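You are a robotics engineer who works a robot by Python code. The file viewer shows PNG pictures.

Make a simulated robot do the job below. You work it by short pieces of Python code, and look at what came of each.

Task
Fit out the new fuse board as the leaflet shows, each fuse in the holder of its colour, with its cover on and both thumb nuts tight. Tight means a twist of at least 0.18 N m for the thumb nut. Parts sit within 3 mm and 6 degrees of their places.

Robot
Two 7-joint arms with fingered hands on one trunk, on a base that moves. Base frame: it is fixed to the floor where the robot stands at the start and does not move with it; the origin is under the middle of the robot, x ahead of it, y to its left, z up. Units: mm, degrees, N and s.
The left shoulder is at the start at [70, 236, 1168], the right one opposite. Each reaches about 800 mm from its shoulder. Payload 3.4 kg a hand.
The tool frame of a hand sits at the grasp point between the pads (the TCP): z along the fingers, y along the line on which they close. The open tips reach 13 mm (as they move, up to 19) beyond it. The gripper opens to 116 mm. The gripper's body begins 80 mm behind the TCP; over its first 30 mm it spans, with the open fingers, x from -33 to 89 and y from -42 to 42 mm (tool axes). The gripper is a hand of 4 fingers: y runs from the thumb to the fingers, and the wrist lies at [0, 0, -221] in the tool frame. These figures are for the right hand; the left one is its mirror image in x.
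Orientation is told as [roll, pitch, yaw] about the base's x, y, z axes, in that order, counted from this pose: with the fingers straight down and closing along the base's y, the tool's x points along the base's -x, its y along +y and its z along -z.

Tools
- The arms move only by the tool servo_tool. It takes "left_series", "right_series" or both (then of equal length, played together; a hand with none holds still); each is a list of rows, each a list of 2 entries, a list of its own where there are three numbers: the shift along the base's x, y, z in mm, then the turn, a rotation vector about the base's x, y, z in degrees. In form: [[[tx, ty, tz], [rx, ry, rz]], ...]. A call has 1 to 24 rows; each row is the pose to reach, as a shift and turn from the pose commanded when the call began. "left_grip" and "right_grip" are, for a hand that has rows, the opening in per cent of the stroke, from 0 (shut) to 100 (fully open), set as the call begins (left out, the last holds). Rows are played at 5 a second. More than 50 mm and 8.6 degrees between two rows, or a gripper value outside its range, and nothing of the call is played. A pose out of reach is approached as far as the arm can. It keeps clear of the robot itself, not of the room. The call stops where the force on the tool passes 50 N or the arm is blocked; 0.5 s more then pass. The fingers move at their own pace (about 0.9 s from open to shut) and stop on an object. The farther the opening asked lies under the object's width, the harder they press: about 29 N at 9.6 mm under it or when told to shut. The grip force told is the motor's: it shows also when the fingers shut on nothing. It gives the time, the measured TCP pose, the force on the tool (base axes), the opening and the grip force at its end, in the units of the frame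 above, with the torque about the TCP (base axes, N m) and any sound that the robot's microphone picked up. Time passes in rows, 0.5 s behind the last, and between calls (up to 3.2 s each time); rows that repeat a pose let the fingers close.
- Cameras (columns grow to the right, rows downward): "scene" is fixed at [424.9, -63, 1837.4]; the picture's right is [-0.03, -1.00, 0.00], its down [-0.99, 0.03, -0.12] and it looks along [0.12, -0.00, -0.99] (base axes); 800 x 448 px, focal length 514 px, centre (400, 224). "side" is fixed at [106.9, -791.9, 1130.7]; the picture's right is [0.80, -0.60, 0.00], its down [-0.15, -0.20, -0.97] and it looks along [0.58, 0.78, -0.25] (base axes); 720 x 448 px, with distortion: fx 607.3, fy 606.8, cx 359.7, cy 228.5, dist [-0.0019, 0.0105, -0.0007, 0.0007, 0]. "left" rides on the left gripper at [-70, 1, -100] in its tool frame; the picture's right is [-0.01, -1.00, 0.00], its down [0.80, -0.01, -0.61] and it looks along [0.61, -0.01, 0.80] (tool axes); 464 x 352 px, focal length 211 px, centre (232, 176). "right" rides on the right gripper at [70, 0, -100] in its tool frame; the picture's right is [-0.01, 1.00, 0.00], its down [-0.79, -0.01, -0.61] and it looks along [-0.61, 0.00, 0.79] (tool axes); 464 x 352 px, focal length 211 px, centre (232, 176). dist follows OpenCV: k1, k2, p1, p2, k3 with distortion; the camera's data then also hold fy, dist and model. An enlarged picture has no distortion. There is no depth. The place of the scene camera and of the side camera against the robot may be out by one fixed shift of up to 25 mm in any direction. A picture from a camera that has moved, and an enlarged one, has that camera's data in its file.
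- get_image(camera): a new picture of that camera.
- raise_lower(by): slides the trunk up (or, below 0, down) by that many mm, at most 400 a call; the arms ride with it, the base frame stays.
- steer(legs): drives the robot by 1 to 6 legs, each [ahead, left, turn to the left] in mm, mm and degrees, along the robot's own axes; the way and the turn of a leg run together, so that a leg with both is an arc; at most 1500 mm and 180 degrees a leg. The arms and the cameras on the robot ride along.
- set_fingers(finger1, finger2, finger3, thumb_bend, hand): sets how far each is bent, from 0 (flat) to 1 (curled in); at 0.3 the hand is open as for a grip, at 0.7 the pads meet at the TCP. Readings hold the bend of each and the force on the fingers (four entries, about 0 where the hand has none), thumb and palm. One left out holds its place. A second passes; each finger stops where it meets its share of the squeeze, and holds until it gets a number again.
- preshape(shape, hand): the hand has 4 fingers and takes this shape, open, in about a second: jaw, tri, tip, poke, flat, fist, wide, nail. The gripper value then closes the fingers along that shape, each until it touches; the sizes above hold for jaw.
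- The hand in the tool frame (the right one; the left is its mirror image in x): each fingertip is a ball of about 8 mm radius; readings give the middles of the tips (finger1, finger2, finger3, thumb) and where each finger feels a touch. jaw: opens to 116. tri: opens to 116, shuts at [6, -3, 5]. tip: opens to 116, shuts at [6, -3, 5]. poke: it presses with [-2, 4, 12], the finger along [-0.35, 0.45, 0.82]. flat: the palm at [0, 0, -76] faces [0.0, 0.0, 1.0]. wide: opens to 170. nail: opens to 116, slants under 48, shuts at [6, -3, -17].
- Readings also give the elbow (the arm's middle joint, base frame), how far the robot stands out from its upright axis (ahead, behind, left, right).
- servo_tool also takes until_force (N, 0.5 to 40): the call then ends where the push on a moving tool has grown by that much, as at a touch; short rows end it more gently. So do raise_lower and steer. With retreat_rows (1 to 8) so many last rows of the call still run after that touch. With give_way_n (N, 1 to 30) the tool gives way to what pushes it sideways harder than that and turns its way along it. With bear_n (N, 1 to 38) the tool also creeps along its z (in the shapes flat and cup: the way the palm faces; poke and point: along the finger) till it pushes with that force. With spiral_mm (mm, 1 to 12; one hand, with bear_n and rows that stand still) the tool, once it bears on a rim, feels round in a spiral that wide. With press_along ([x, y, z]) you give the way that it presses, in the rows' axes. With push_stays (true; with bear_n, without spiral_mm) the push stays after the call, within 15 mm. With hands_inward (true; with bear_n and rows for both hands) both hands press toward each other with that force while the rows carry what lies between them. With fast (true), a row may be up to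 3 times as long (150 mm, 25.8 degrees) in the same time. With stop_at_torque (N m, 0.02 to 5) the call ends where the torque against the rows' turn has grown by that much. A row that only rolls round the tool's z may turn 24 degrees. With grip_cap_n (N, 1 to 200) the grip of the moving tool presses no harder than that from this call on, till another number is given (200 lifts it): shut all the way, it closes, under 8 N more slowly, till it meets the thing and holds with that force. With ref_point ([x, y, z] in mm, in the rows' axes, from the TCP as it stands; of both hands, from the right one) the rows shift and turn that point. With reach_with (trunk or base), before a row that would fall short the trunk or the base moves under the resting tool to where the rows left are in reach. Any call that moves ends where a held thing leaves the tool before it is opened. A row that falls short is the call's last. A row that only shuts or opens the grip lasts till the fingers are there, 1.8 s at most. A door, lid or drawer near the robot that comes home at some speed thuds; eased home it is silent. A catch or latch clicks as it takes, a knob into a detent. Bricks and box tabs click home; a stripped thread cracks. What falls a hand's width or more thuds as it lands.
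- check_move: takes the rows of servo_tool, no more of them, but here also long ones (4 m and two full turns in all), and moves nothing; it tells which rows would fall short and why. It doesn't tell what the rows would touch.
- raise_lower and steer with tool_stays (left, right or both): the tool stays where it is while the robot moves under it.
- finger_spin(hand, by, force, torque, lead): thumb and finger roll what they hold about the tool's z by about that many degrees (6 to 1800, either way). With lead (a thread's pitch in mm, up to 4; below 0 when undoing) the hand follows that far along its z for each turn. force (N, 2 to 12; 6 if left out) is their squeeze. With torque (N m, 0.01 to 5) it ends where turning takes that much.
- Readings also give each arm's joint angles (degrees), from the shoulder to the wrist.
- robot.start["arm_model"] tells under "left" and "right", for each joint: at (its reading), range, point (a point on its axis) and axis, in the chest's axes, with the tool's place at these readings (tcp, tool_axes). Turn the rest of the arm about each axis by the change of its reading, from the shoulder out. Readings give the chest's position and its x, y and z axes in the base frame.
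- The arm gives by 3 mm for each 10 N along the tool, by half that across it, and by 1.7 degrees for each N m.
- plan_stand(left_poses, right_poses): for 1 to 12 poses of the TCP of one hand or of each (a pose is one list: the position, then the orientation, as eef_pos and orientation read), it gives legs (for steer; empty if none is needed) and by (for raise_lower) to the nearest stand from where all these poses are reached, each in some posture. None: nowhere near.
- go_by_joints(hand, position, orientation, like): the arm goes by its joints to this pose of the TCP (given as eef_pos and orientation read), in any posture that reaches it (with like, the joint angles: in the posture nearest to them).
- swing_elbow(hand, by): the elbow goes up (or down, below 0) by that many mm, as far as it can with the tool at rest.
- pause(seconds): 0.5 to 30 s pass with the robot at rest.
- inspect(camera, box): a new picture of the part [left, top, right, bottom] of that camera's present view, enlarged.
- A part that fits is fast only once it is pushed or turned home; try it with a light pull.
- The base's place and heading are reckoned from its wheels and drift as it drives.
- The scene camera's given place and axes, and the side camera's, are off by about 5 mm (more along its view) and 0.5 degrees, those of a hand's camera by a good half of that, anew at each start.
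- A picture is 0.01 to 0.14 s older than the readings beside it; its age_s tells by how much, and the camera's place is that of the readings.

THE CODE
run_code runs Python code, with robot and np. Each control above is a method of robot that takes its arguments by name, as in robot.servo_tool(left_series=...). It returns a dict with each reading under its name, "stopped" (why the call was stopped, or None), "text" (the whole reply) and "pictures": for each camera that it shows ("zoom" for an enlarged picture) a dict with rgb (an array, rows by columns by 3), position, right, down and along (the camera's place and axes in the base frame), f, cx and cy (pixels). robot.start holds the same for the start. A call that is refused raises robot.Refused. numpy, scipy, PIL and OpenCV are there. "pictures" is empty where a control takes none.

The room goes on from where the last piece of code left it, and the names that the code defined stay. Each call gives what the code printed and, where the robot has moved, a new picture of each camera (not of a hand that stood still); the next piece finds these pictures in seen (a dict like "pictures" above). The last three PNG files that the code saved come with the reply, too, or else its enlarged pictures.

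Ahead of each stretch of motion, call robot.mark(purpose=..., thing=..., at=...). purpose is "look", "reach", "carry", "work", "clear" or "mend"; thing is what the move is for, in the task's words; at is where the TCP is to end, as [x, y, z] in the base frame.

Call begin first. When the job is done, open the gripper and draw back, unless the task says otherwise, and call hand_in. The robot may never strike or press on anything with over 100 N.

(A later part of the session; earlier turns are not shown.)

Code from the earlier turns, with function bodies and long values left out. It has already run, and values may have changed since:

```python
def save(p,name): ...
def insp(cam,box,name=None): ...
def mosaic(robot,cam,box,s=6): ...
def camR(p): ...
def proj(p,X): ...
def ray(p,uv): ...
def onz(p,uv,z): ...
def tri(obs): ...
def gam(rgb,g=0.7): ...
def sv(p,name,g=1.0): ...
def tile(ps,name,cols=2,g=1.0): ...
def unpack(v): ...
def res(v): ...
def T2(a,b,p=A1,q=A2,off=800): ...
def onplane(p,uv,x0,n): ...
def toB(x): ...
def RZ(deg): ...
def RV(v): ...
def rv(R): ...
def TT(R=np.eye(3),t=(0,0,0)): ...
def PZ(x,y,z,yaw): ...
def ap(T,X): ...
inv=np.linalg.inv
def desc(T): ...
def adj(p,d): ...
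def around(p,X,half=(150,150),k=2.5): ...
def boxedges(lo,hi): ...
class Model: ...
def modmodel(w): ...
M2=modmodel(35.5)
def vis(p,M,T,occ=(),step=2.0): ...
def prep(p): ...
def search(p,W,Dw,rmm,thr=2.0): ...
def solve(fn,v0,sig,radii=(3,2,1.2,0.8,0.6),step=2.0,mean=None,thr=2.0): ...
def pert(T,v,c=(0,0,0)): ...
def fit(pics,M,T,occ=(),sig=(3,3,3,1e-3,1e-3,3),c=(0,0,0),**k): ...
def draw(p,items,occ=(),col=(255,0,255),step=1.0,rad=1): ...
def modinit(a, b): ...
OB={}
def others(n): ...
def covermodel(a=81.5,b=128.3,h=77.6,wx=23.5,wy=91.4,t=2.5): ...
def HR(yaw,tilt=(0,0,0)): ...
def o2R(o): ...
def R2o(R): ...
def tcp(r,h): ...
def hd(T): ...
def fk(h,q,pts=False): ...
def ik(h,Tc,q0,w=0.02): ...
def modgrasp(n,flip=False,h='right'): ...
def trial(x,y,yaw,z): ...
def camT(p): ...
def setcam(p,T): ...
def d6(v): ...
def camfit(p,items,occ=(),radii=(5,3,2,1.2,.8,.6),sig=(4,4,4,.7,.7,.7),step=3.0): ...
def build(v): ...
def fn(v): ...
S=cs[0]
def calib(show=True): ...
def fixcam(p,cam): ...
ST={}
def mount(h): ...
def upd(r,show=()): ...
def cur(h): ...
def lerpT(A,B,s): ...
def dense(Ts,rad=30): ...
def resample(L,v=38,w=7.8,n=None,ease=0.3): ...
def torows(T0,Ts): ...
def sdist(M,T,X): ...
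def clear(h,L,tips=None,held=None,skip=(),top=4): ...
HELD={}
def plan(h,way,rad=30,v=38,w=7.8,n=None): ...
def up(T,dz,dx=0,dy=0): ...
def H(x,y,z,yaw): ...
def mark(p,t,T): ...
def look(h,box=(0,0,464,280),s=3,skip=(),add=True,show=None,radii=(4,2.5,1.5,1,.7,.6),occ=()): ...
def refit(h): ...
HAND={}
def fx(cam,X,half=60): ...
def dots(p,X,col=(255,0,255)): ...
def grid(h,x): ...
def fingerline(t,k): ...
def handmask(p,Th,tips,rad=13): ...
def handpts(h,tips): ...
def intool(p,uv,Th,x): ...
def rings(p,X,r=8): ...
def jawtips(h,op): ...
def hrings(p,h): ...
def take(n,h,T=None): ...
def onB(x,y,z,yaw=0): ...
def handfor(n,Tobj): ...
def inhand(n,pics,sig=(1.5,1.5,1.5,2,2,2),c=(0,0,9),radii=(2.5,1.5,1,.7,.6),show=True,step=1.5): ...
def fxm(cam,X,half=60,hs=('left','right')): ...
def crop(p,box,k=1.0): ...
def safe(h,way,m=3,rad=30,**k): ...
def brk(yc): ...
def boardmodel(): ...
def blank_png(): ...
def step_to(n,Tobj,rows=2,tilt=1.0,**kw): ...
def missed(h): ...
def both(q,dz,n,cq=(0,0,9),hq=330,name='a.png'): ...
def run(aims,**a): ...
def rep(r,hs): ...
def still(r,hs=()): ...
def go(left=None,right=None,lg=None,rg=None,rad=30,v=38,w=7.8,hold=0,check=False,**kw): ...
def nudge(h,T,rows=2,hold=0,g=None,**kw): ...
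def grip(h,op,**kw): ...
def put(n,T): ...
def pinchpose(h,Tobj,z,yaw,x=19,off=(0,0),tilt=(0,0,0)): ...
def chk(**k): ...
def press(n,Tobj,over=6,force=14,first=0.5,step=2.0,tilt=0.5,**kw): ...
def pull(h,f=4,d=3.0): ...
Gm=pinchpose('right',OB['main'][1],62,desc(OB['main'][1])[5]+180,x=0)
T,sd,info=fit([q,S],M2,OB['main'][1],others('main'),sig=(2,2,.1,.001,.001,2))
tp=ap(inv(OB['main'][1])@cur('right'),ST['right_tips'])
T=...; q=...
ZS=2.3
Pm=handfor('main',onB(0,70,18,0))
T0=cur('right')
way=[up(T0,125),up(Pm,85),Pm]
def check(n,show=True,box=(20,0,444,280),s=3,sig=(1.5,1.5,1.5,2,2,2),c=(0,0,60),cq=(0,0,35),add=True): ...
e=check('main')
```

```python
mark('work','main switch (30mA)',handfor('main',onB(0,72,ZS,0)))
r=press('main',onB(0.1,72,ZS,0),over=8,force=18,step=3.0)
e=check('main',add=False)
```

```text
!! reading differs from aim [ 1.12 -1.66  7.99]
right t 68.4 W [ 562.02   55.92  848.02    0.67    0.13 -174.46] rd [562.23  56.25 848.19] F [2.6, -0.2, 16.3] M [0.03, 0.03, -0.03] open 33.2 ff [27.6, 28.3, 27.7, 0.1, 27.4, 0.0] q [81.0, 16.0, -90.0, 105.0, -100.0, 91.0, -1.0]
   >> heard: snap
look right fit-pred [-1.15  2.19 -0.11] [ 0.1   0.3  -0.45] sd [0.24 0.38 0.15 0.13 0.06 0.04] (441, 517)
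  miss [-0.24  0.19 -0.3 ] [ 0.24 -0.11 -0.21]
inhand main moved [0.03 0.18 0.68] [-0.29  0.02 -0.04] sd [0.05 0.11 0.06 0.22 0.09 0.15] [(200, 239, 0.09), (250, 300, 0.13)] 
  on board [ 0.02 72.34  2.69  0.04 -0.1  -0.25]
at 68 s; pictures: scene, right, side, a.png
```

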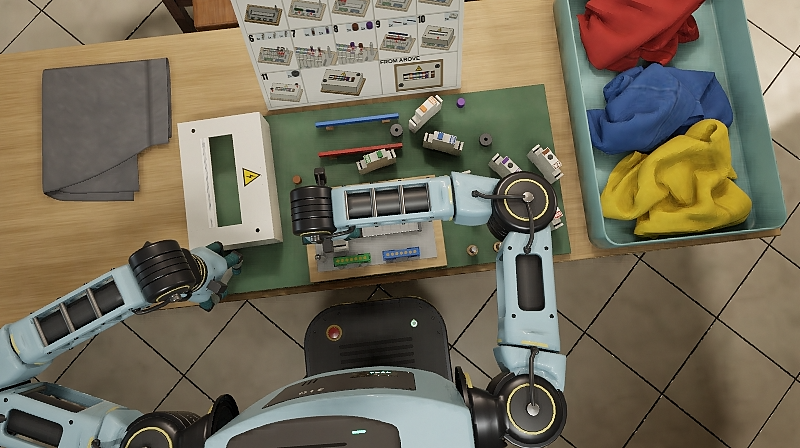

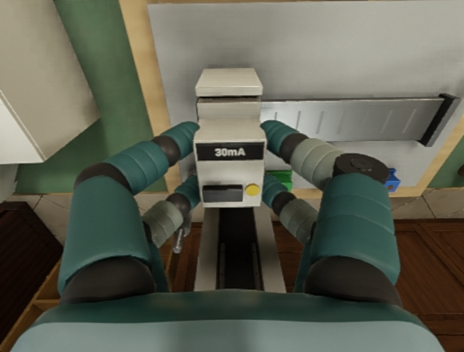

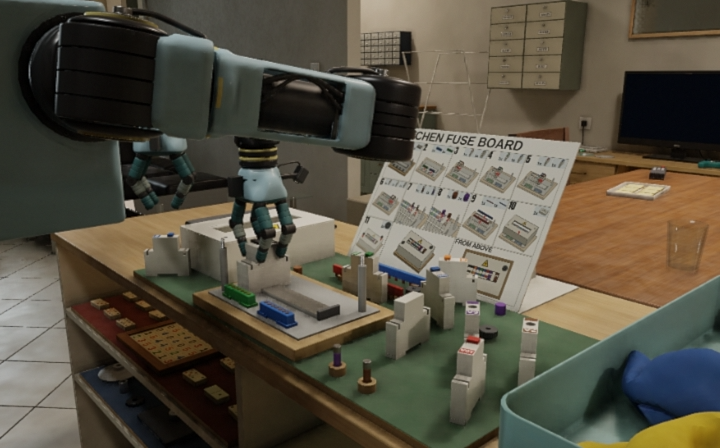

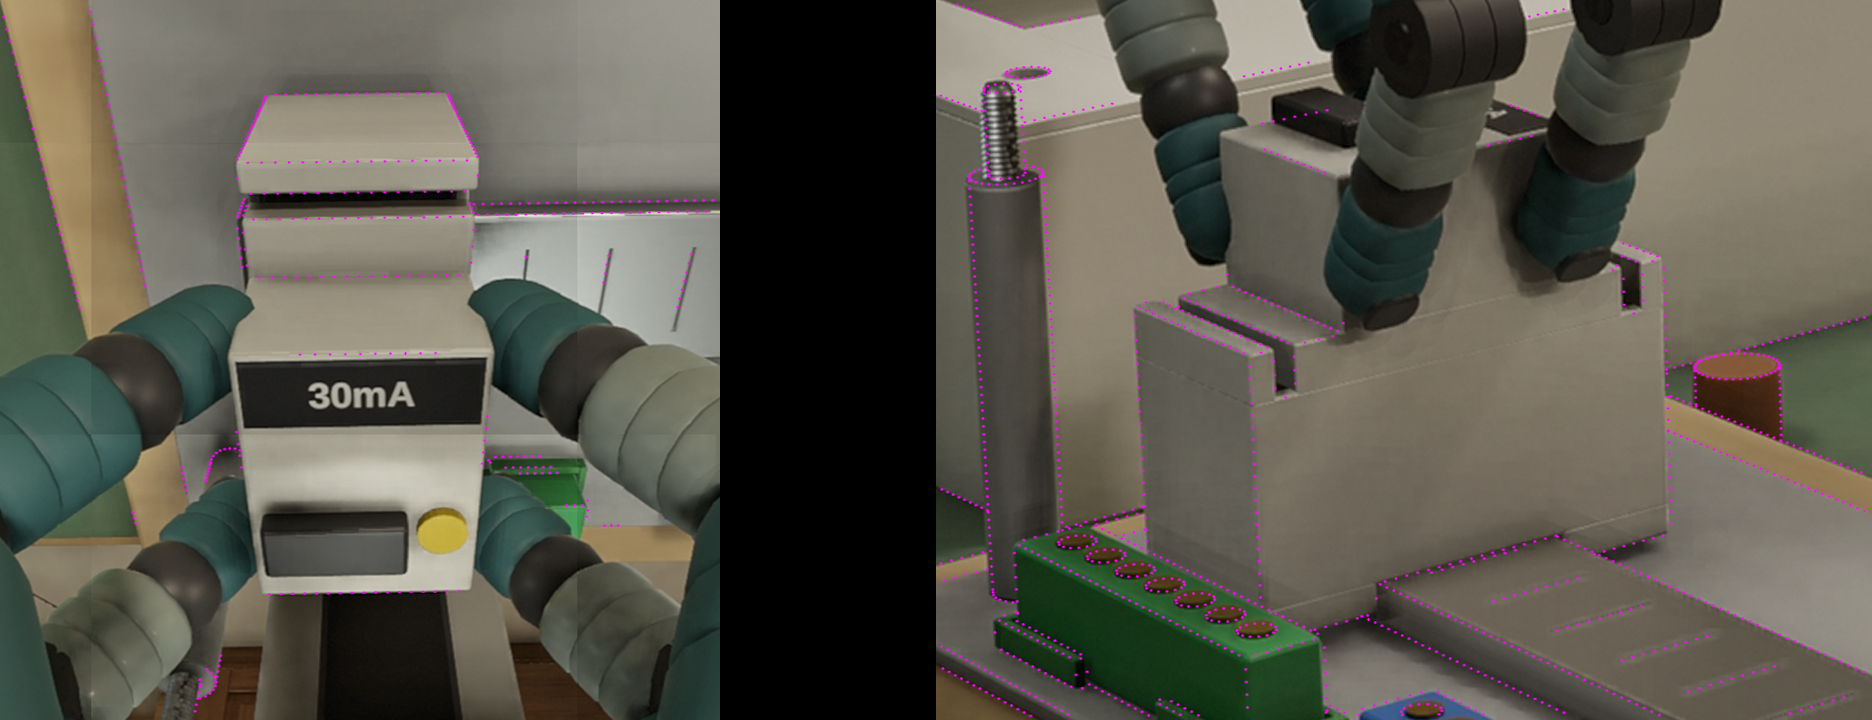

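```python
T0=cur('right')
r=run({'right':up(T0,1)},right_series=torows(T0,[up(T0,4),up(T0,8),up(T0,11),up(T0,11)]))
ST['right_fit']=up(T0,1.5)
Fz=r['right_force'][2]; print('pull',Fz)
put('main',onB(0,72.1,2.5,0)); ZS=2.5
SLOT=dict(orange=45,blue1=27,green=9,blue2=-9,red=-27,hP=-45,blank=-63,hB=-81)
def tipsAB(h,opA,opB):  # opA: pair on the camera's side, opB: the other
    t=jawtips(h,opA); t[1:3]=jawtips(h,opB)[1:3]; return t
done=[]
for n,h,rel,x in [('orange','right',90,-19),('blue1','right',90,-19),('green','right',90,-19),('blue2','left',-90,-19),('red','right',270,19),('hP','right',270,19),('blank','right',90,19),('hB','right',270,-19)]:
    G=pinchpose(h,OB[n][1],63,desc(OB[n][1])[5]+rel,x=x)
    for nm,t in (('57',jawtips(h,57)),('36',jawtips(h,36)),('B',tipsAB(h,57,116) if x>0 else tipsAB(h,116,57))):
        print(n,nm,hd(G)[[0,1,2,5]],[c[:3] for c in clear(h,[G],t,skip=done+[n,'mat'],top=2)])
    done.append(n)
blank_png()
```

```text
right t 69.5 W [ 560.87   58.11  848.91    0.54   -0.16 -174.9 ] rd [561.32  57.75 850.09] F [0.0, 0.0, -8.3] M [0.04, -0.03, 0.1] open 33.0 ff [25.7, 27.0, 26.1, 0.1, 26.6, 0.1] q [81.0, 16.0, -89.0, 105.0, -99.0, 91.0, -1.0]
pull -8.3
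orange 57 [ 790.   -141.99  825.81   42.1 ] [(6.6, 'blue1', 'f1'), (46.4, 'bbar', 'f2')]
orange 36 [ 790.   -141.99  825.81   42.1 ] [(2.4, 'blue1', 'f1'), (48.5, 'bbar', 'f2')]
orange B [ 790.   -141.99  825.81   42.1 ] [(15.9, 'blue1', 'f1'), (39.6, 'capP', 'f4')]
blue1 57 [ 719.59 -157.49  825.8   -16.91] [(17.8, 'blank', 'f4'), (38.5, 'board', 'body')]
blue1 36 [ 719.59 -157.49  825.8   -16.91] [(25.0, 'blank', 'f4'), (38.5, 'board', 'body')]
blue1 B [ 719.59 -157.49  825.8   -16.91] [(7.9, 'blank', 'f4'), (22.2, 'green', 'f1')]
green 57 [ 722.35  -18.23  825.88 -161.74] [(31.4, 'rbar', 'f4'), (45.7, 'nutL', 'f1')]
green 36 [ 722.35  -18.23  825.88 -161.74] [(31.4, 'rbar', 'f4'), (47.5, 'board', 'f3')]
green B [ 722.35  -18.23  825.88 -161.74] [(32.0, 'rbar', 'f4'), (42.4, 'nutL', 'f1')]
blue2 57 [493.23 304.56 825.88  55.65] [(-9.2, 'cover', 'f4'), (144.0, 'board', 'f3')]
blue2 36 [493.23 304.56 825.88  55.65] [(-8.0, 'cover', 'f4'), (149.4, 'board', 'f3')]
blue2 B [493.23 304.56 825.88  55.65] [(-9.8, 'cover', 'f4'), (144.0, 'board', 'f3')]
red 57 [ 581.61 -352.19  825.74  117.38] [(29.0, 'hP', 'f3'), (37.9, 'basket', 'f1')]
red 36 [ 581.61 -352.19  825.74  117.38] [(37.0, 'hP', 'f3'), (40.5, 'basket', 'f1')]
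red B [ 581.61 -352.19  825.74  117.38] [(10.4, 'hP', 'f3'), (37.9, 'basket', 'f1')]
hP 57 [ 661.38 -279.01  825.92  132.77] [(18.4, 'blank', 'f3'), (50.2, 'hB', 'f1')]
hP 36 [ 661.38 -279.01  825.92  132.77] [(19.0, 'blank', 'f3'), (51.0, 'hB', 'f1')]
hP B [ 661.38 -279.01  825.92  132.77] [(18.2, 'blank', 'f3'), (50.2, 'hB', 'f1')]
blank 57 [ 630.81 -196.47  825.7   103.85] [(41.7, 'board', 'f3'), (71.0, 'fuseP', 'f2')]
blank 36 [ 630.81 -196.47  825.7   103.85] [(42.5, 'board', 'f3'), (78.2, 'fuseP', 'f2')]
blank B [ 630.81 -196.47  825.7   103.85] [(41.7, 'board', 'f3'), (44.6, 'fuseP', 'f2')]
hB 57 [ 699.45 -388.2   825.82  125.81] [(-7.9, 'basket', 'f1'), (93.1, 'nutR', 'f3')]
hB 36 [ 699.45 -388.2   825.82  125.81] [(-3.4, 'basket', 'f1'), (100.7, 'nutR', 'f3')]
hB B [ 699.45 -388.2   825.82  125.81] [(-16.7, 'basket', 'f1'), (93.1, 'nutR', 'f3')]
at 69 s; pictures: scene, side, z.png
```

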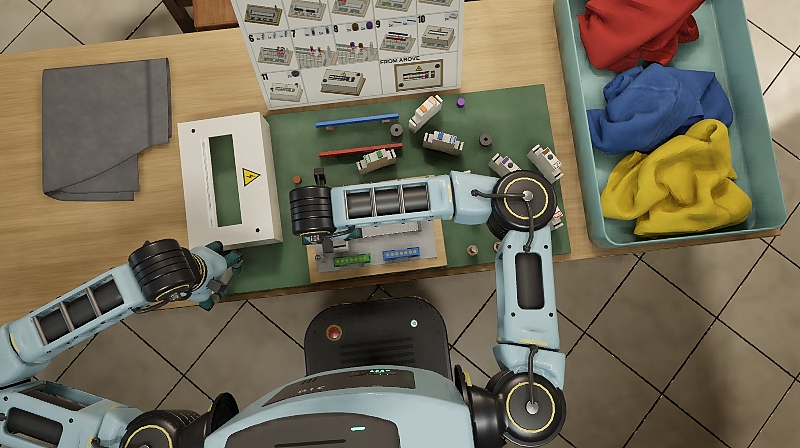

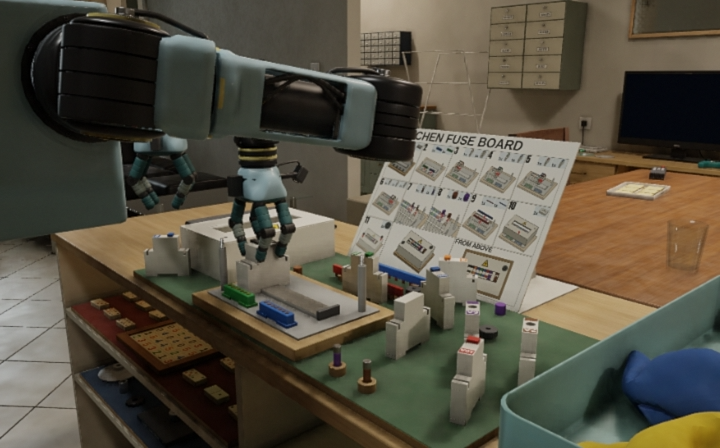

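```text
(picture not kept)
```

```python
def approach(n,h,G,name,op=57,lift=60,zc=None,hover=34,tips=None,pre=None,m=3,rad=30):
    T0=cur(h); zc=zc or max(T0[2,3]+lift,G[2,3]+70)
    way=(pre or [])+[up(T0,zc-T0[2,3]),up(G,zc-G[2,3]),up(G,hover)]
    safe(h,way,tips=jawtips(h,op) if tips is None else tips,m=m,skip=['mat'],rad=rad); chk(**{h:way},rad=rad)
    mark('reach',name,G)
    r=go(**{h:way},**({('lg' if h=='left' else 'rg'):op} if tips is None else {}),rad=rad)
    q=look(h); missed(h); return r
def descend(n,h,G,m=2):
    way=[up(G,(cur(h)[2,3]-G[2,3])*0.55),G]; safe(h,way,m=m,skip=['mat'])
    r=go(**{h:way},v=18); q=look(h); missed(h)
    tp=ap(inv(OB[n][1])@cur(h),ST[h+'_tips']); print(tp); return tp
mark('clear','main switch (30mA)',up(cur('right'),40))
r=grip('right',57)
G=pinchpose('right',OB['orange'][1],64,desc(OB['orange'][1])[5]+270,x=19)
r=approach('orange','right',G,'orange breaker (32A)')
tp=descend('orange','right',G); blank_png()
```

```text
right t 71.5 W [ 560.87   58.11  849.41    0.54   -0.16 -174.9 ] rd [561.22  57.85 850.29] F [0.21, 0.19, -1.29] M [-0.01, -0.02, -0.01] open 57.0 ff [0.0, 0.0, 0.1, 0.0, 0.0, 0.1] q [81.0, 16.0, -89.0, 105.0, -99.0, 91.0, -1.0]
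clear [(10.4, 'main', 'f3', 0.11), (17.7, 'board', 'f3', 0.0), (19.4, 'orange', 'f1', 1.0), (20.1, 'blue1', 'f3', 1.0)]
every row is in reach
!! reading differs from aim [-1.78 -2.71  2.84]
right t 74.3 W [ 790.3  -145.63  861.9     0.34    0.07 -137.17] rd [ 788.23 -144.7   863.65] F [-0.4, 0.0, 0.0] M [-0.03, -0.03, -0.03] open 57.0 ff [0.0, 0.0, 0.1, 0.1, 0.0, 0.0] q [83.0, 32.0, -84.0, 68.0, -96.0, 89.0, -92.0]
look right fit-pred [-2.46 -0.3   0.55] [ 0.07  0.   -0.03] sd [0.1  0.16 0.09 0.04 0.02 0.02] (1037, 1304)
  miss [-2.17 -3.94  1.64] [-0.13 -0.28  0.7 ]
clear [(6.2, 'orange', 'f1', 1.0), (7.3, 'blue1', 'f3', 1.0), (47.3, 'nutL', 'f4', 1.0), (47.5, 'bbar', 'f4', 1.0)]
right t 75.6 W [ 790.   -141.99  826.81    0.      0.   -137.9 ] rd [ 790.52 -139.62  826.95] F [0.2, 1.0, -0.6] M [-0.03, 0.03, 0.01] open 57.0 ff [0.0, 0.0, 0.0, 0.0, 0.0, 0.0] q [80.0, 30.0, -85.0, 65.0, -98.0, 86.0, -92.0]
look right fit-pred [-2.43  1.06  0.94] [ 0.18 -0.   -0.07] sd [0.11 0.17 0.1  0.05 0.03 0.02] (731, 955)
  miss [0.94 1.2  0.39] [ 0.23  0.01 -0.19]
[[ 36.48   1.39  64.32]
 [ 37.26 -36.71  65.32]
 [-37.44 -36.36  64.36]
 [-37.72   0.54  64.46]]
at 76 s; pictures: scene, right, side, z.png
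```

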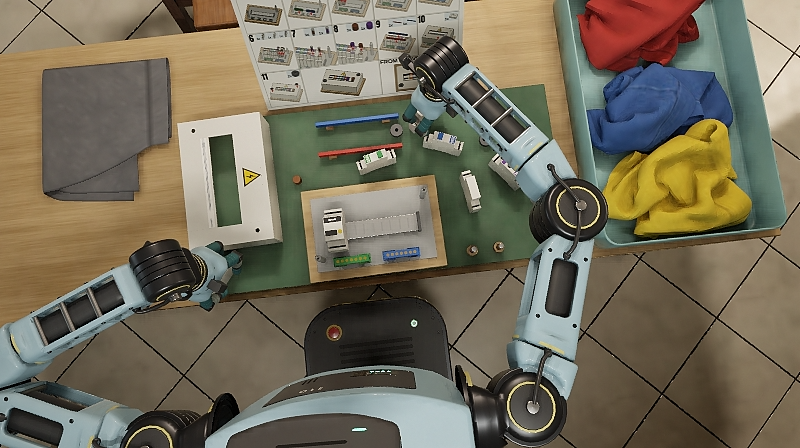

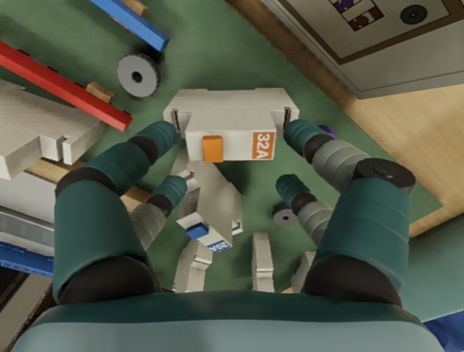

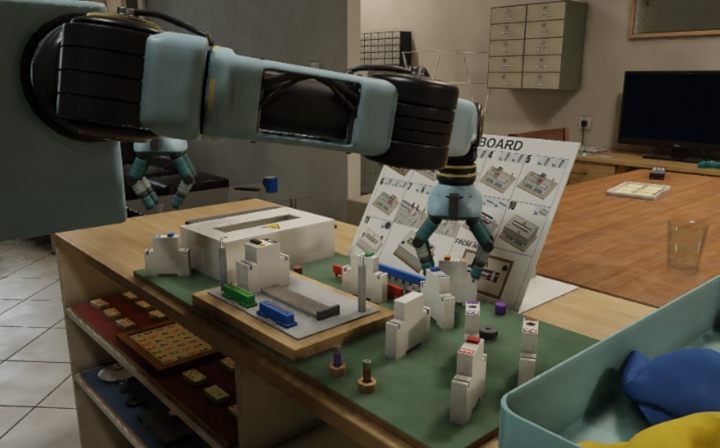

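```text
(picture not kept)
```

```python
def pinch(n,h,op=36):
    r=grip(h,op); print(r[h+'_fingertips'],r.get(h+'_touch'))
    q=look(h,skip=[n],add=False); take(n,h); dz=fxm('side',ap(OB[n][1],[0,0,40]))
    T=inhand(n,[q,dz],c=(0,0,60),sig=(1.5,1.5,1,1.5,1.5,1.5)); print('held',desc(HELD[n])); return q,dz
q,dz=pinch('orange','right',37)
both(q,dz,'orange',(0,0,50),hq=300)
```

```text
right t 77.0 W [ 790.94 -140.79  827.2    -0.18    0.15 -138.09] rd [ 790.32 -139.42  827.05] F [0.08, 0.2, 0.11] M [-0.01, -0.02, 0.02] open 33.5 ff [7.7, 0.0, 0.0, 0.0, 8.1, 0.0] q [80.0, 30.0, -85.0, 65.0, -98.0, 86.0, -92.0]
[[19.6, 29.4, 4.9], [-19.0, 11.3, 0.7], [-19.2, -12.8, 1.9], [18.0, -27.1, 4.6]] [[19.0, 24.4, 4.7], None, None, [17.4, -21.3, 4.7]]
look right fit-pred [-2.45  0.73  1.1 ] [ 0.28 -0.08 -0.15] sd [0.16 0.24 0.12 0.06 0.04 0.03] (582, 787)
inhand orange moved [ 0.33 -0.75  0.29] [ 0.04 -0.15 -0.22] sd [0.09 0.08 0.1  0.14 0.13 0.13] [(207, 219, 0.06), (164, 190, 0.1)] 
  on board [ 225.3  -136.82  -22.95    0.14   -0.07  -53.13]
held [ 17.29   1.25  69.21 179.83   0.23  89.94]
at 77 s; pictures: scene, right, side, a.png
```

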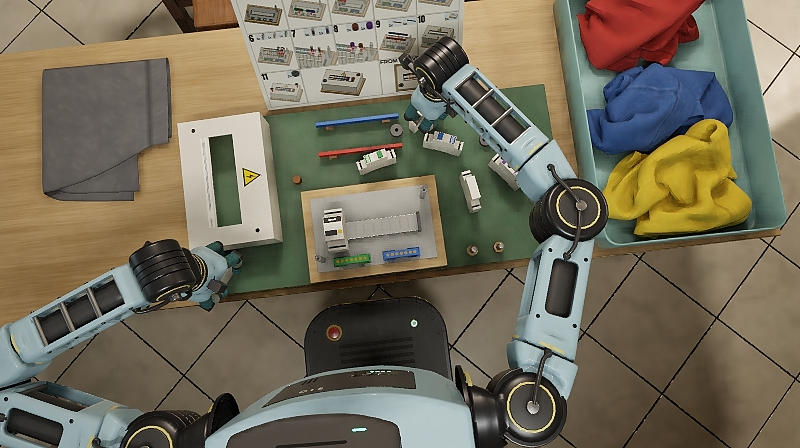

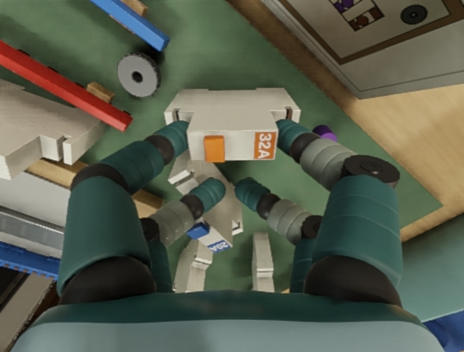

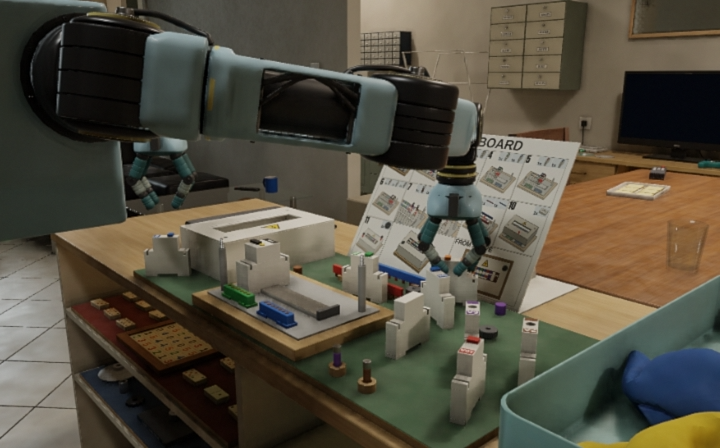

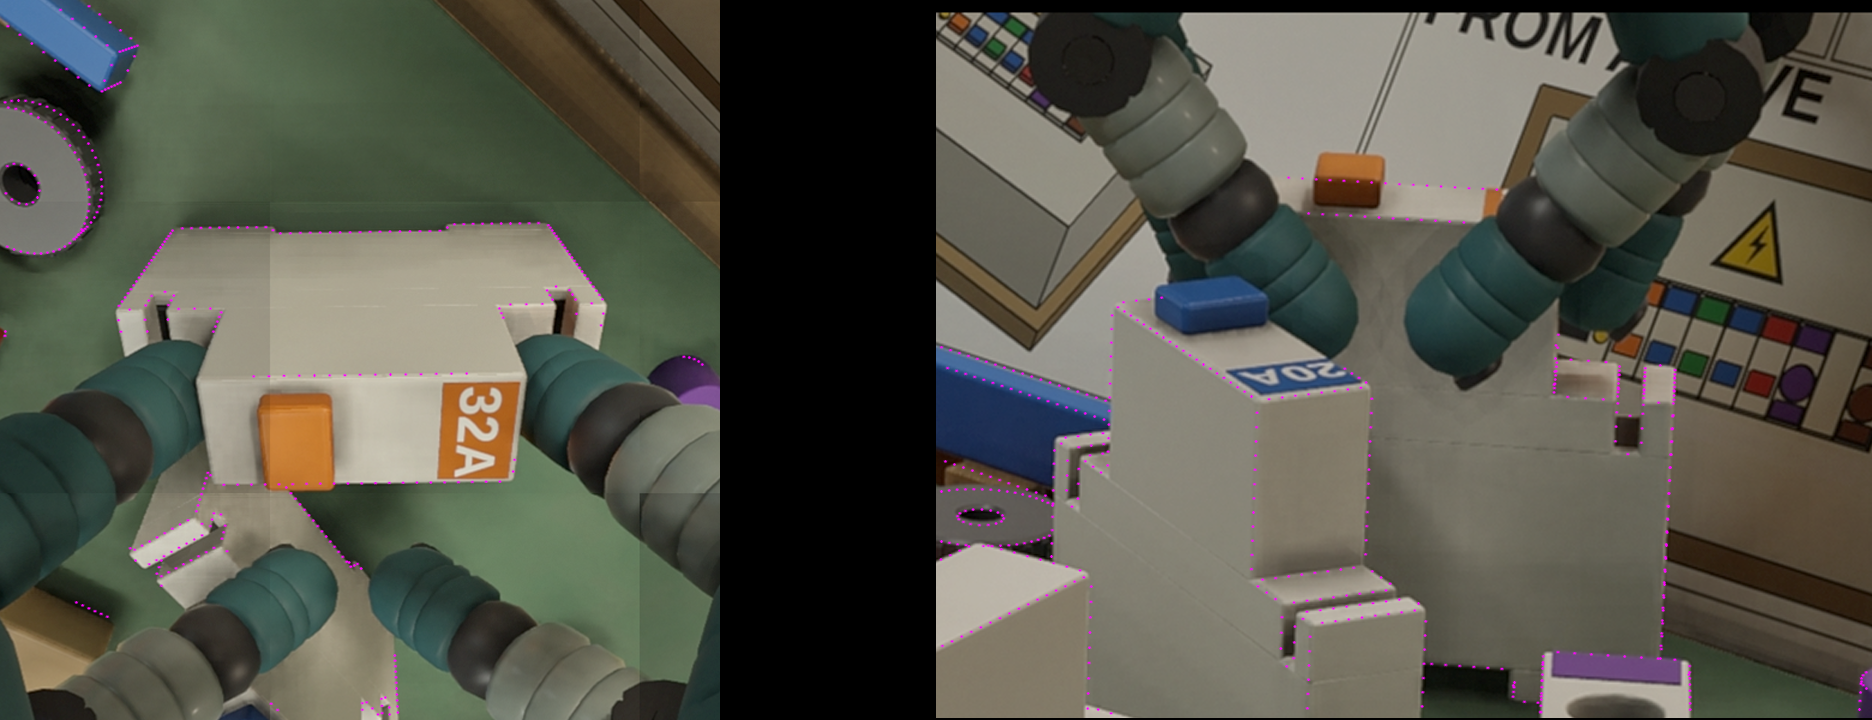

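```python
t=ST['right_tips'].copy(); print(clear('right',[cur('right')],t,skip=['orange','mat'])); t[1]=[-19,6,0];t[2]=[-19,-6,0]; c=clear('right',[cur('right')],t,skip=['orange','mat']); print(c)
def carry(n,name,y,zc=882,hz=12,off=-3,m=1.5,g=None,rad=40):
    h=HAND[n]; P=handfor(n,onB(0,y+off,hz,0)); T0=cur(h); z0=(T0@HELD[n])[2,3]; zp=(P@HELD[n])[2,3]
    way=[up(T0,zc-z0),up(P,zc-zp)@TT(),up(P,25),P]
    # come down a little to the right of the neighbour, then close in
    sh=OB['board'][1][:3,1]*(-7 if y>-70 else 0)
    way[1]=TT(t=sh)@way[1]; way[2]=TT(t=sh*.4)@way[2]
    safe(h,way,held=n,skip=['mat'],m=m,rad=rad); chk(**{h:way},rad=rad)
    mark('carry',name,handfor(n,onB(0,y,ZS,0)))
    r=go(**{h:way},rad=rad,**({} if g is None else {('lg' if h=='left' else 'rg'):g})); print(r[h+'_fingertips']); return r
r=carry('orange','orange breaker (32A)',45,g=0 if c[0][0]>2.5 else None)
e=check('orange')
```

```text
[(2.9, 'blue1', 'f3', np.float64(0.0)), (49.2, 'bbar', 'f4', np.float64(0.0)), (51.6, 'nutL', 'f4', np.float64(0.0)), (57.8, 'rbar', 'f4', np.float64(0.0))]
[(5.2, 'blue1', 'f3', np.float64(0.0)), (49.2, 'bbar', 'f4', np.float64(0.0)), (51.6, 'nutL', 'f4', np.float64(0.0)), (57.8, 'rbar', 'f4', np.float64(0.0))]
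clear [(2.9, 'blue1', 'f3', 0.0), (3.6, 'main', 'held', 1.0), (4.9, 'board', 'held', 1.0), (13.1, 'gblk', 'held', 1.0)]
every row is in reach
right t 80.4 W [565.06  10.95 862.51  -0.23   0.17 -85.04] rd [566.09  12.07 861.62] F [-0.3, 0.0, -0.8] M [0.02, -0.02, -0.01] open 31.9 ff [29.5, 0.0, 0.1, 0.1, 29.5, 0.0] q [82.0, 26.0, -88.0, 113.0, -97.0, 91.0, -93.0]
[[19.6, 29.4, 4.9], [-18.7, 3.1, -1.7], [-19.1, -6.1, -2.2], [17.6, -25.5, 3.8]]
look right fit-pred [-1.79  0.9  -0.32] [-0.01  0.21 -0.24] sd [0.12 0.14 0.07 0.03 0.03 0.03] (743, 1104)
  miss [ 0.65  1.21 -0.31] [-0.31 -0.   -0.38]
inhand orange moved [-0.34  0.7   0.79] [0.97 1.3  0.31] sd [0.11 0.09 0.08 0.25 0.12 0.18] [(65, 110, 0.1), (265, 277, 0.12)] 
  on board [-0.71 44.62 12.41  0.76  1.24 -0.06]
at 80 s; pictures: scene, right, side, a.png
```

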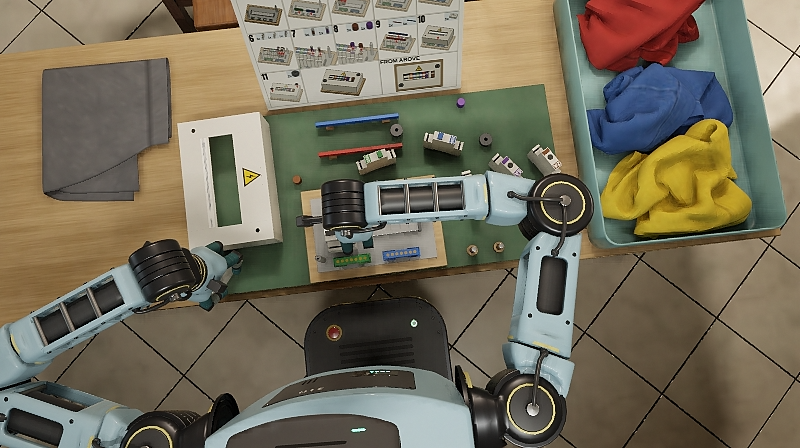

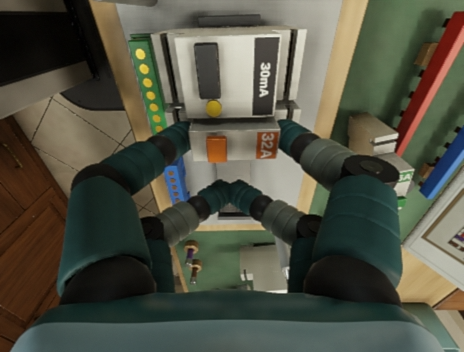

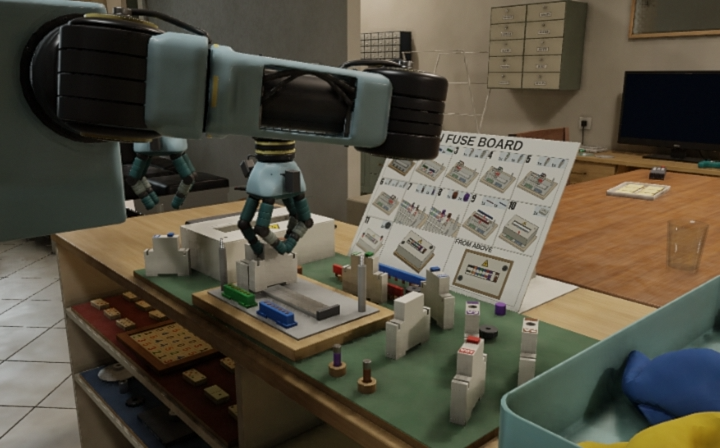

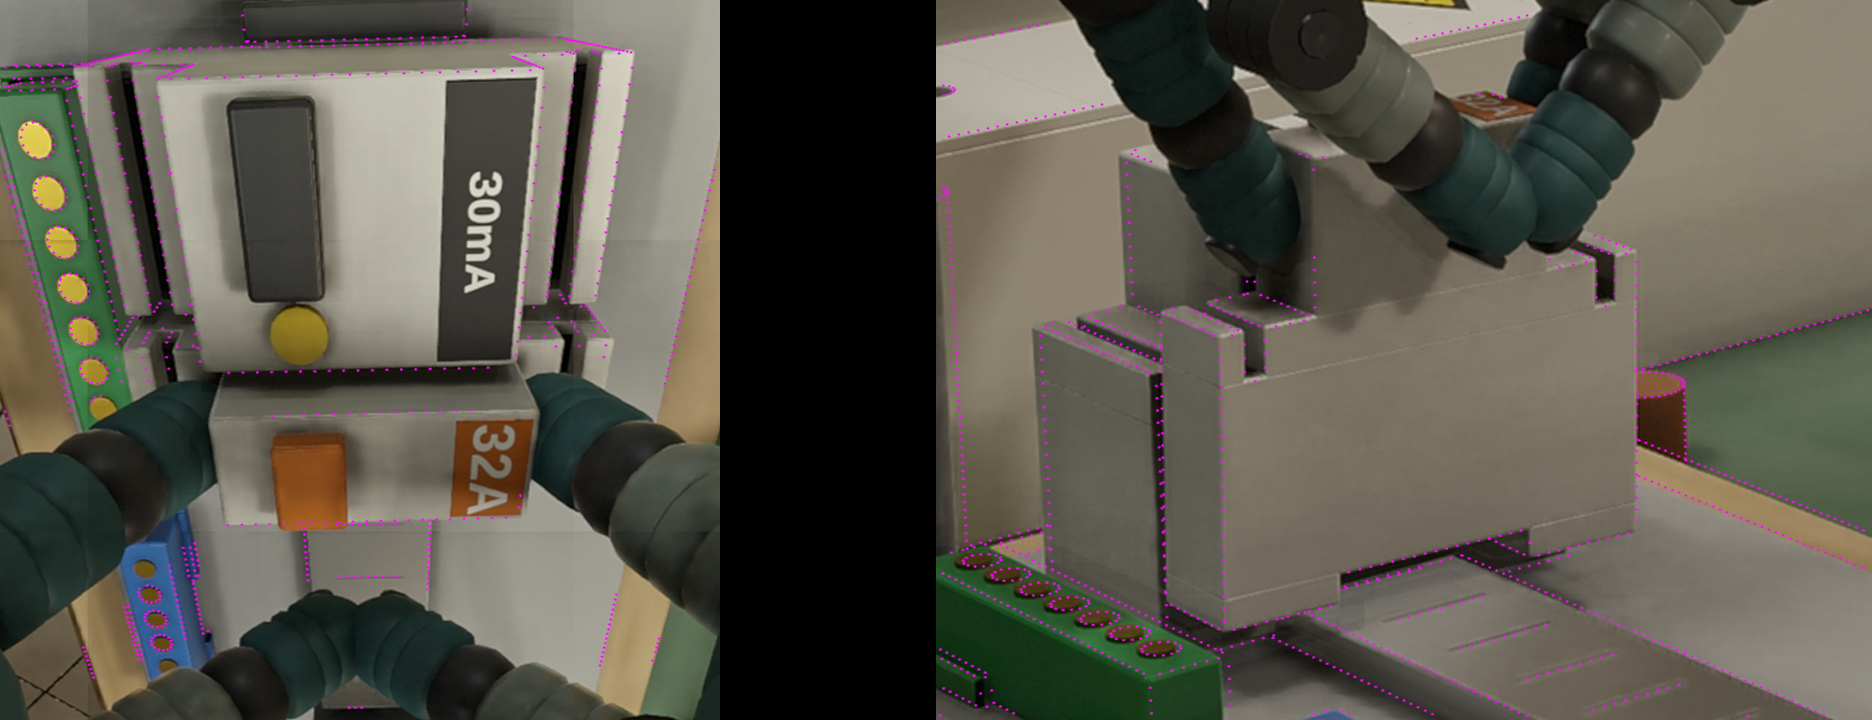

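```python
def refit_placed(n,pics,sig=(.4,1,.3,.5,.5,.5)):
    T,sd,info=fit(pics,OB[n][0],OB[n][1],others(n),sig=sig,c=(0,0,5),step=1.5,radii=(1.5,1,.7,.6)); OB[n][1]=T; print(n,'on board',desc(inv(OB['board'][1])@T),info)
refit_placed('main',[ST['q'],ST['dz']])
mark('work','orange breaker (32A)',handfor('orange',onB(0,45,ZS,0)))
r=press('orange',onB(0,44.9,ZS,0),over=8,force=16,step=2.5,tilt=1.0)
e=check('orange',add=False); print(r['right_fingertips'])
```

```text
main on board [ 0.5  72.25  2.53 -0.05 -0.79  0.39] [(317, 425, 0.08), (109, 180, 0.23)]
right t 82.5 W [566.82  13.91 857.11   1.04  -0.62 -85.11] rd [566.39  12.46 856.12] F [-1.0, -0.3, 1.8] M [0.04, 0.02, 0.01] open 32.3 ff [31.5, 0.0, 0.0, 0.1, 31.6, 0.0] q [82.0, 25.0, -89.0, 113.0, -99.0, 91.0, -92.0]
   >> stopped in row 8 (right hand): the force on the tool changed by as much as was asked; the commanded pose now lies on the row's line, as far along as the tool got
look right fit-pred [ 0.4  -0.5  -0.61] [ 0.03  0.1  -0.36] sd [0.13 0.13 0.07 0.03 0.03 0.03] (734, 1074)
  miss [2.36 0.13 3.97] [ 0.32  0.07 -0.11]
inhand orange moved [ 0.89 -0.05  0.44] [-0.08  1.08  0.06] sd [0.11 0.09 0.09 0.27 0.12 0.19] [(68, 103, 0.09), (253, 274, 0.12)] 
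  on board [ 2.08 45.09  7.02  0.33  1.13 -0.05]
[[19.1, 30.3, 5.5], [-18.7, 3.1, -1.7], [-19.1, -6.1, -2.2], [18.1, -23.4, 3.0]]
at 82 s; pictures: scene, right, side, a.png
```

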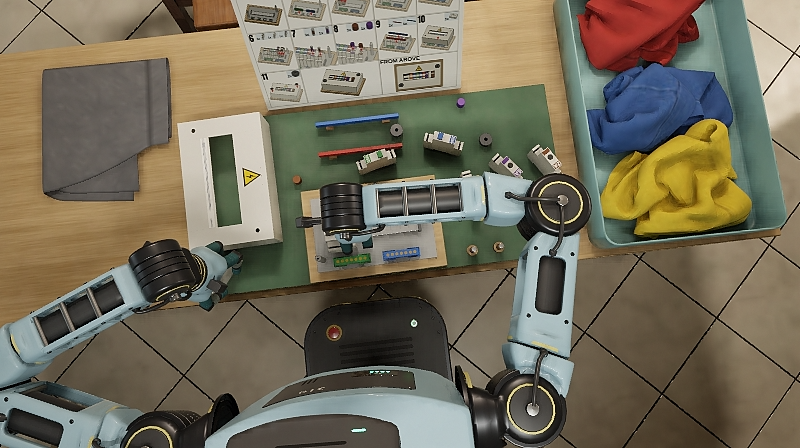

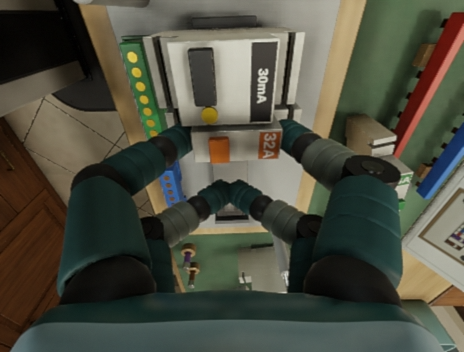

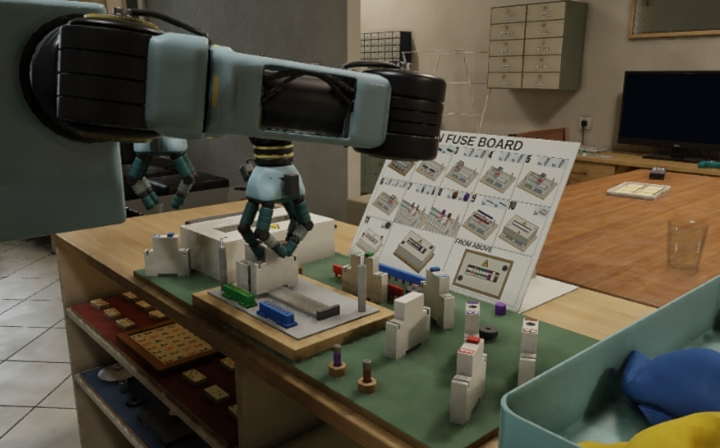

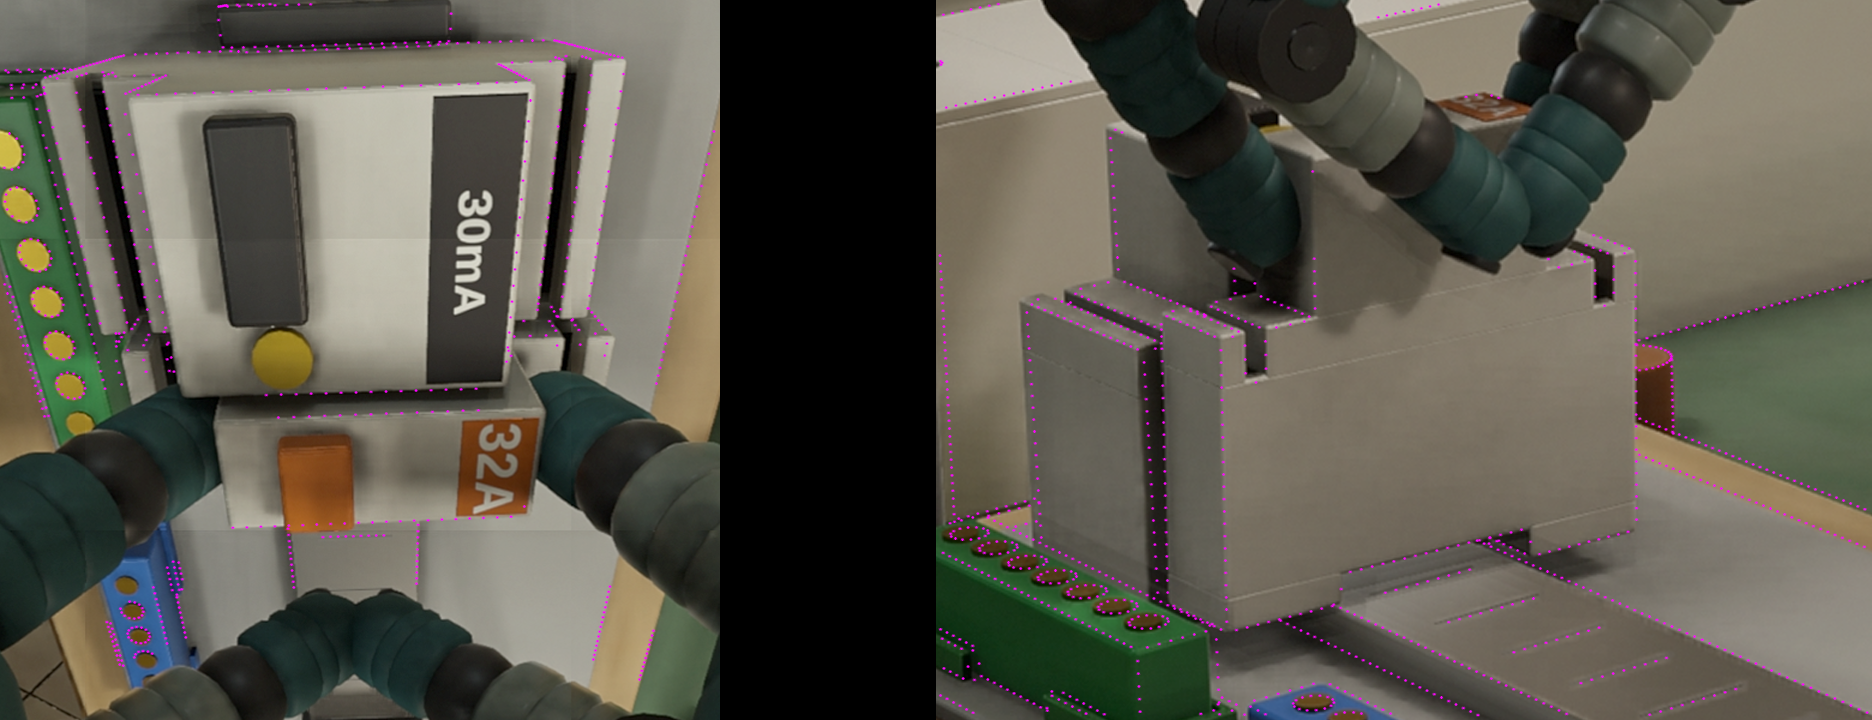

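```python
r=step_to('orange',onB(0.1,44.9,7.9,0),2,tilt=0.4)
e=check('orange',show=False)
if abs(e[0])<0.9:
    r=press('orange',onB(e[0]*0.4,44.9,ZS,0),over=8,force=16,step=2.5,tilt=0.0,first=0.3)
    e=check('orange',add=False); print(r['right_fingertips'])
```

```text
right t 83.1 W [564.73  13.16 857.42   1.4   -0.71 -85.42] rd [565.09  11.86 857.42] F [0.3, 0.0, -0.7] M [-0.03, -0.02, -0.05] open 32.3 ff [31.3, 0.0, 0.0, 0.0, 31.3, 0.0] q [82.0, 25.0, -89.0, 114.0, -99.0, 92.0, -91.0]
look right fit-pred [-0.3   1.07  0.17] [-0.07  0.21 -0.29] sd [0.13 0.13 0.07 0.03 0.03 0.03] (734, 1072)
  miss [-0.35  0.11 -0.87] [-0.48  0.01 -0.08]
inhand orange moved [-0.03  0.07 -0.04] [-0.   -0.26  0.14] sd [0.12 0.09 0.09 0.29 0.12 0.19] [(66, 99, 0.07), (253, 265, 0.14)] 
  on board [-0.02 44.51  6.84 -0.3   0.47  0.06]
right t 85.2 W [562.53  13.93 851.95   1.93  -0.62 -85.13] rd [562.29  13.85 852.32] F [-1.9, 0.0, 2.8] M [0.04, -0.01, 0.03] open 32.4 ff [30.2, 0.1, 0.1, 0.0, 33.0, 0.0] q [82.0, 25.0, -90.0, 114.0, -100.0, 91.0, -91.0]
   >> heard: snap | stopped in row 6 (right hand): the force on the tool changed by as much as was asked; the commanded pose now lies on the row's line, as far along as the tool got
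look right fit-pred [ 0.41 -0.06  0.05] [-0.06  0.15 -0.24] sd [0.12 0.13 0.07 0.03 0.03 0.03] (726, 1038)
  miss [-1.39  0.22 -0.21] [ 0.55 -0.39  0.2 ]
inhand orange moved [ 0.41  0.62 -0.07] [ 1.09 -0.28 -0.28] sd [0.13 0.11 0.1  0.3  0.14 0.19] [(43, 75, 0.21), (224, 242, 0.14)] 
  on board [-0.06 47.55  2.41  1.27 -0.34 -0.08]
[[19.1, 30.3, 5.5], [-18.7, 3.1, -1.7], [-19.1, -6.1, -2.2], [18.1, -23.4, 3.0]]
at 85 s; pictures: scene, right, side, z.png, a.png
```

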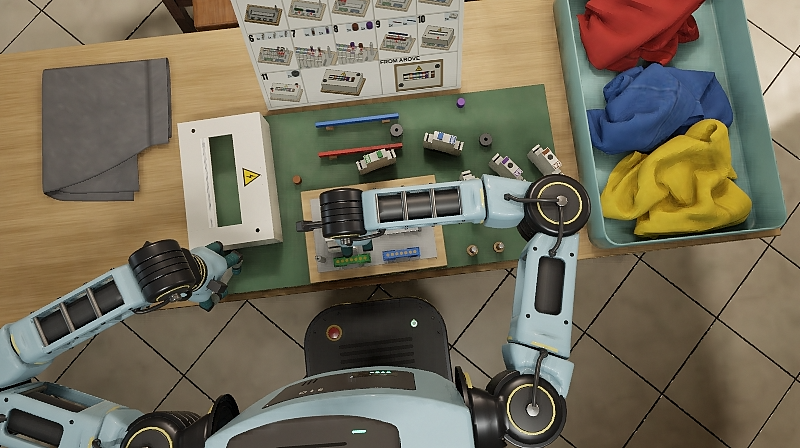

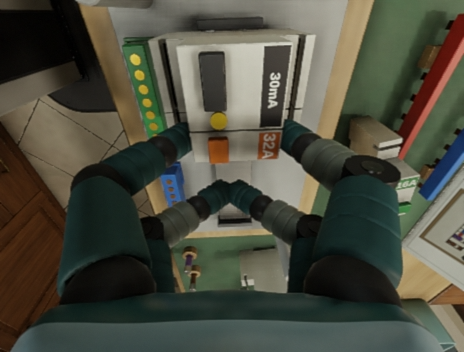

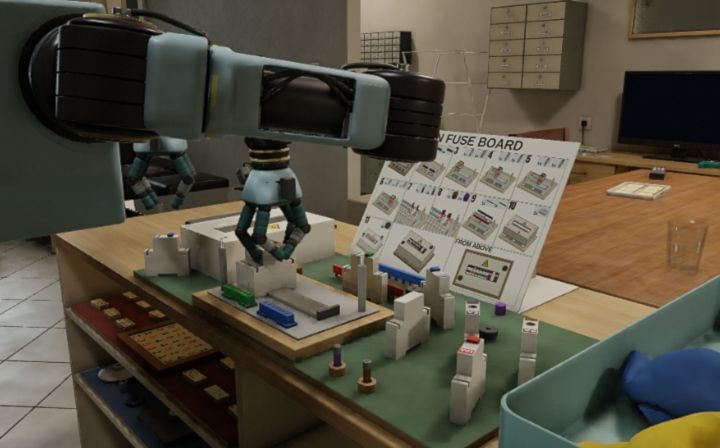

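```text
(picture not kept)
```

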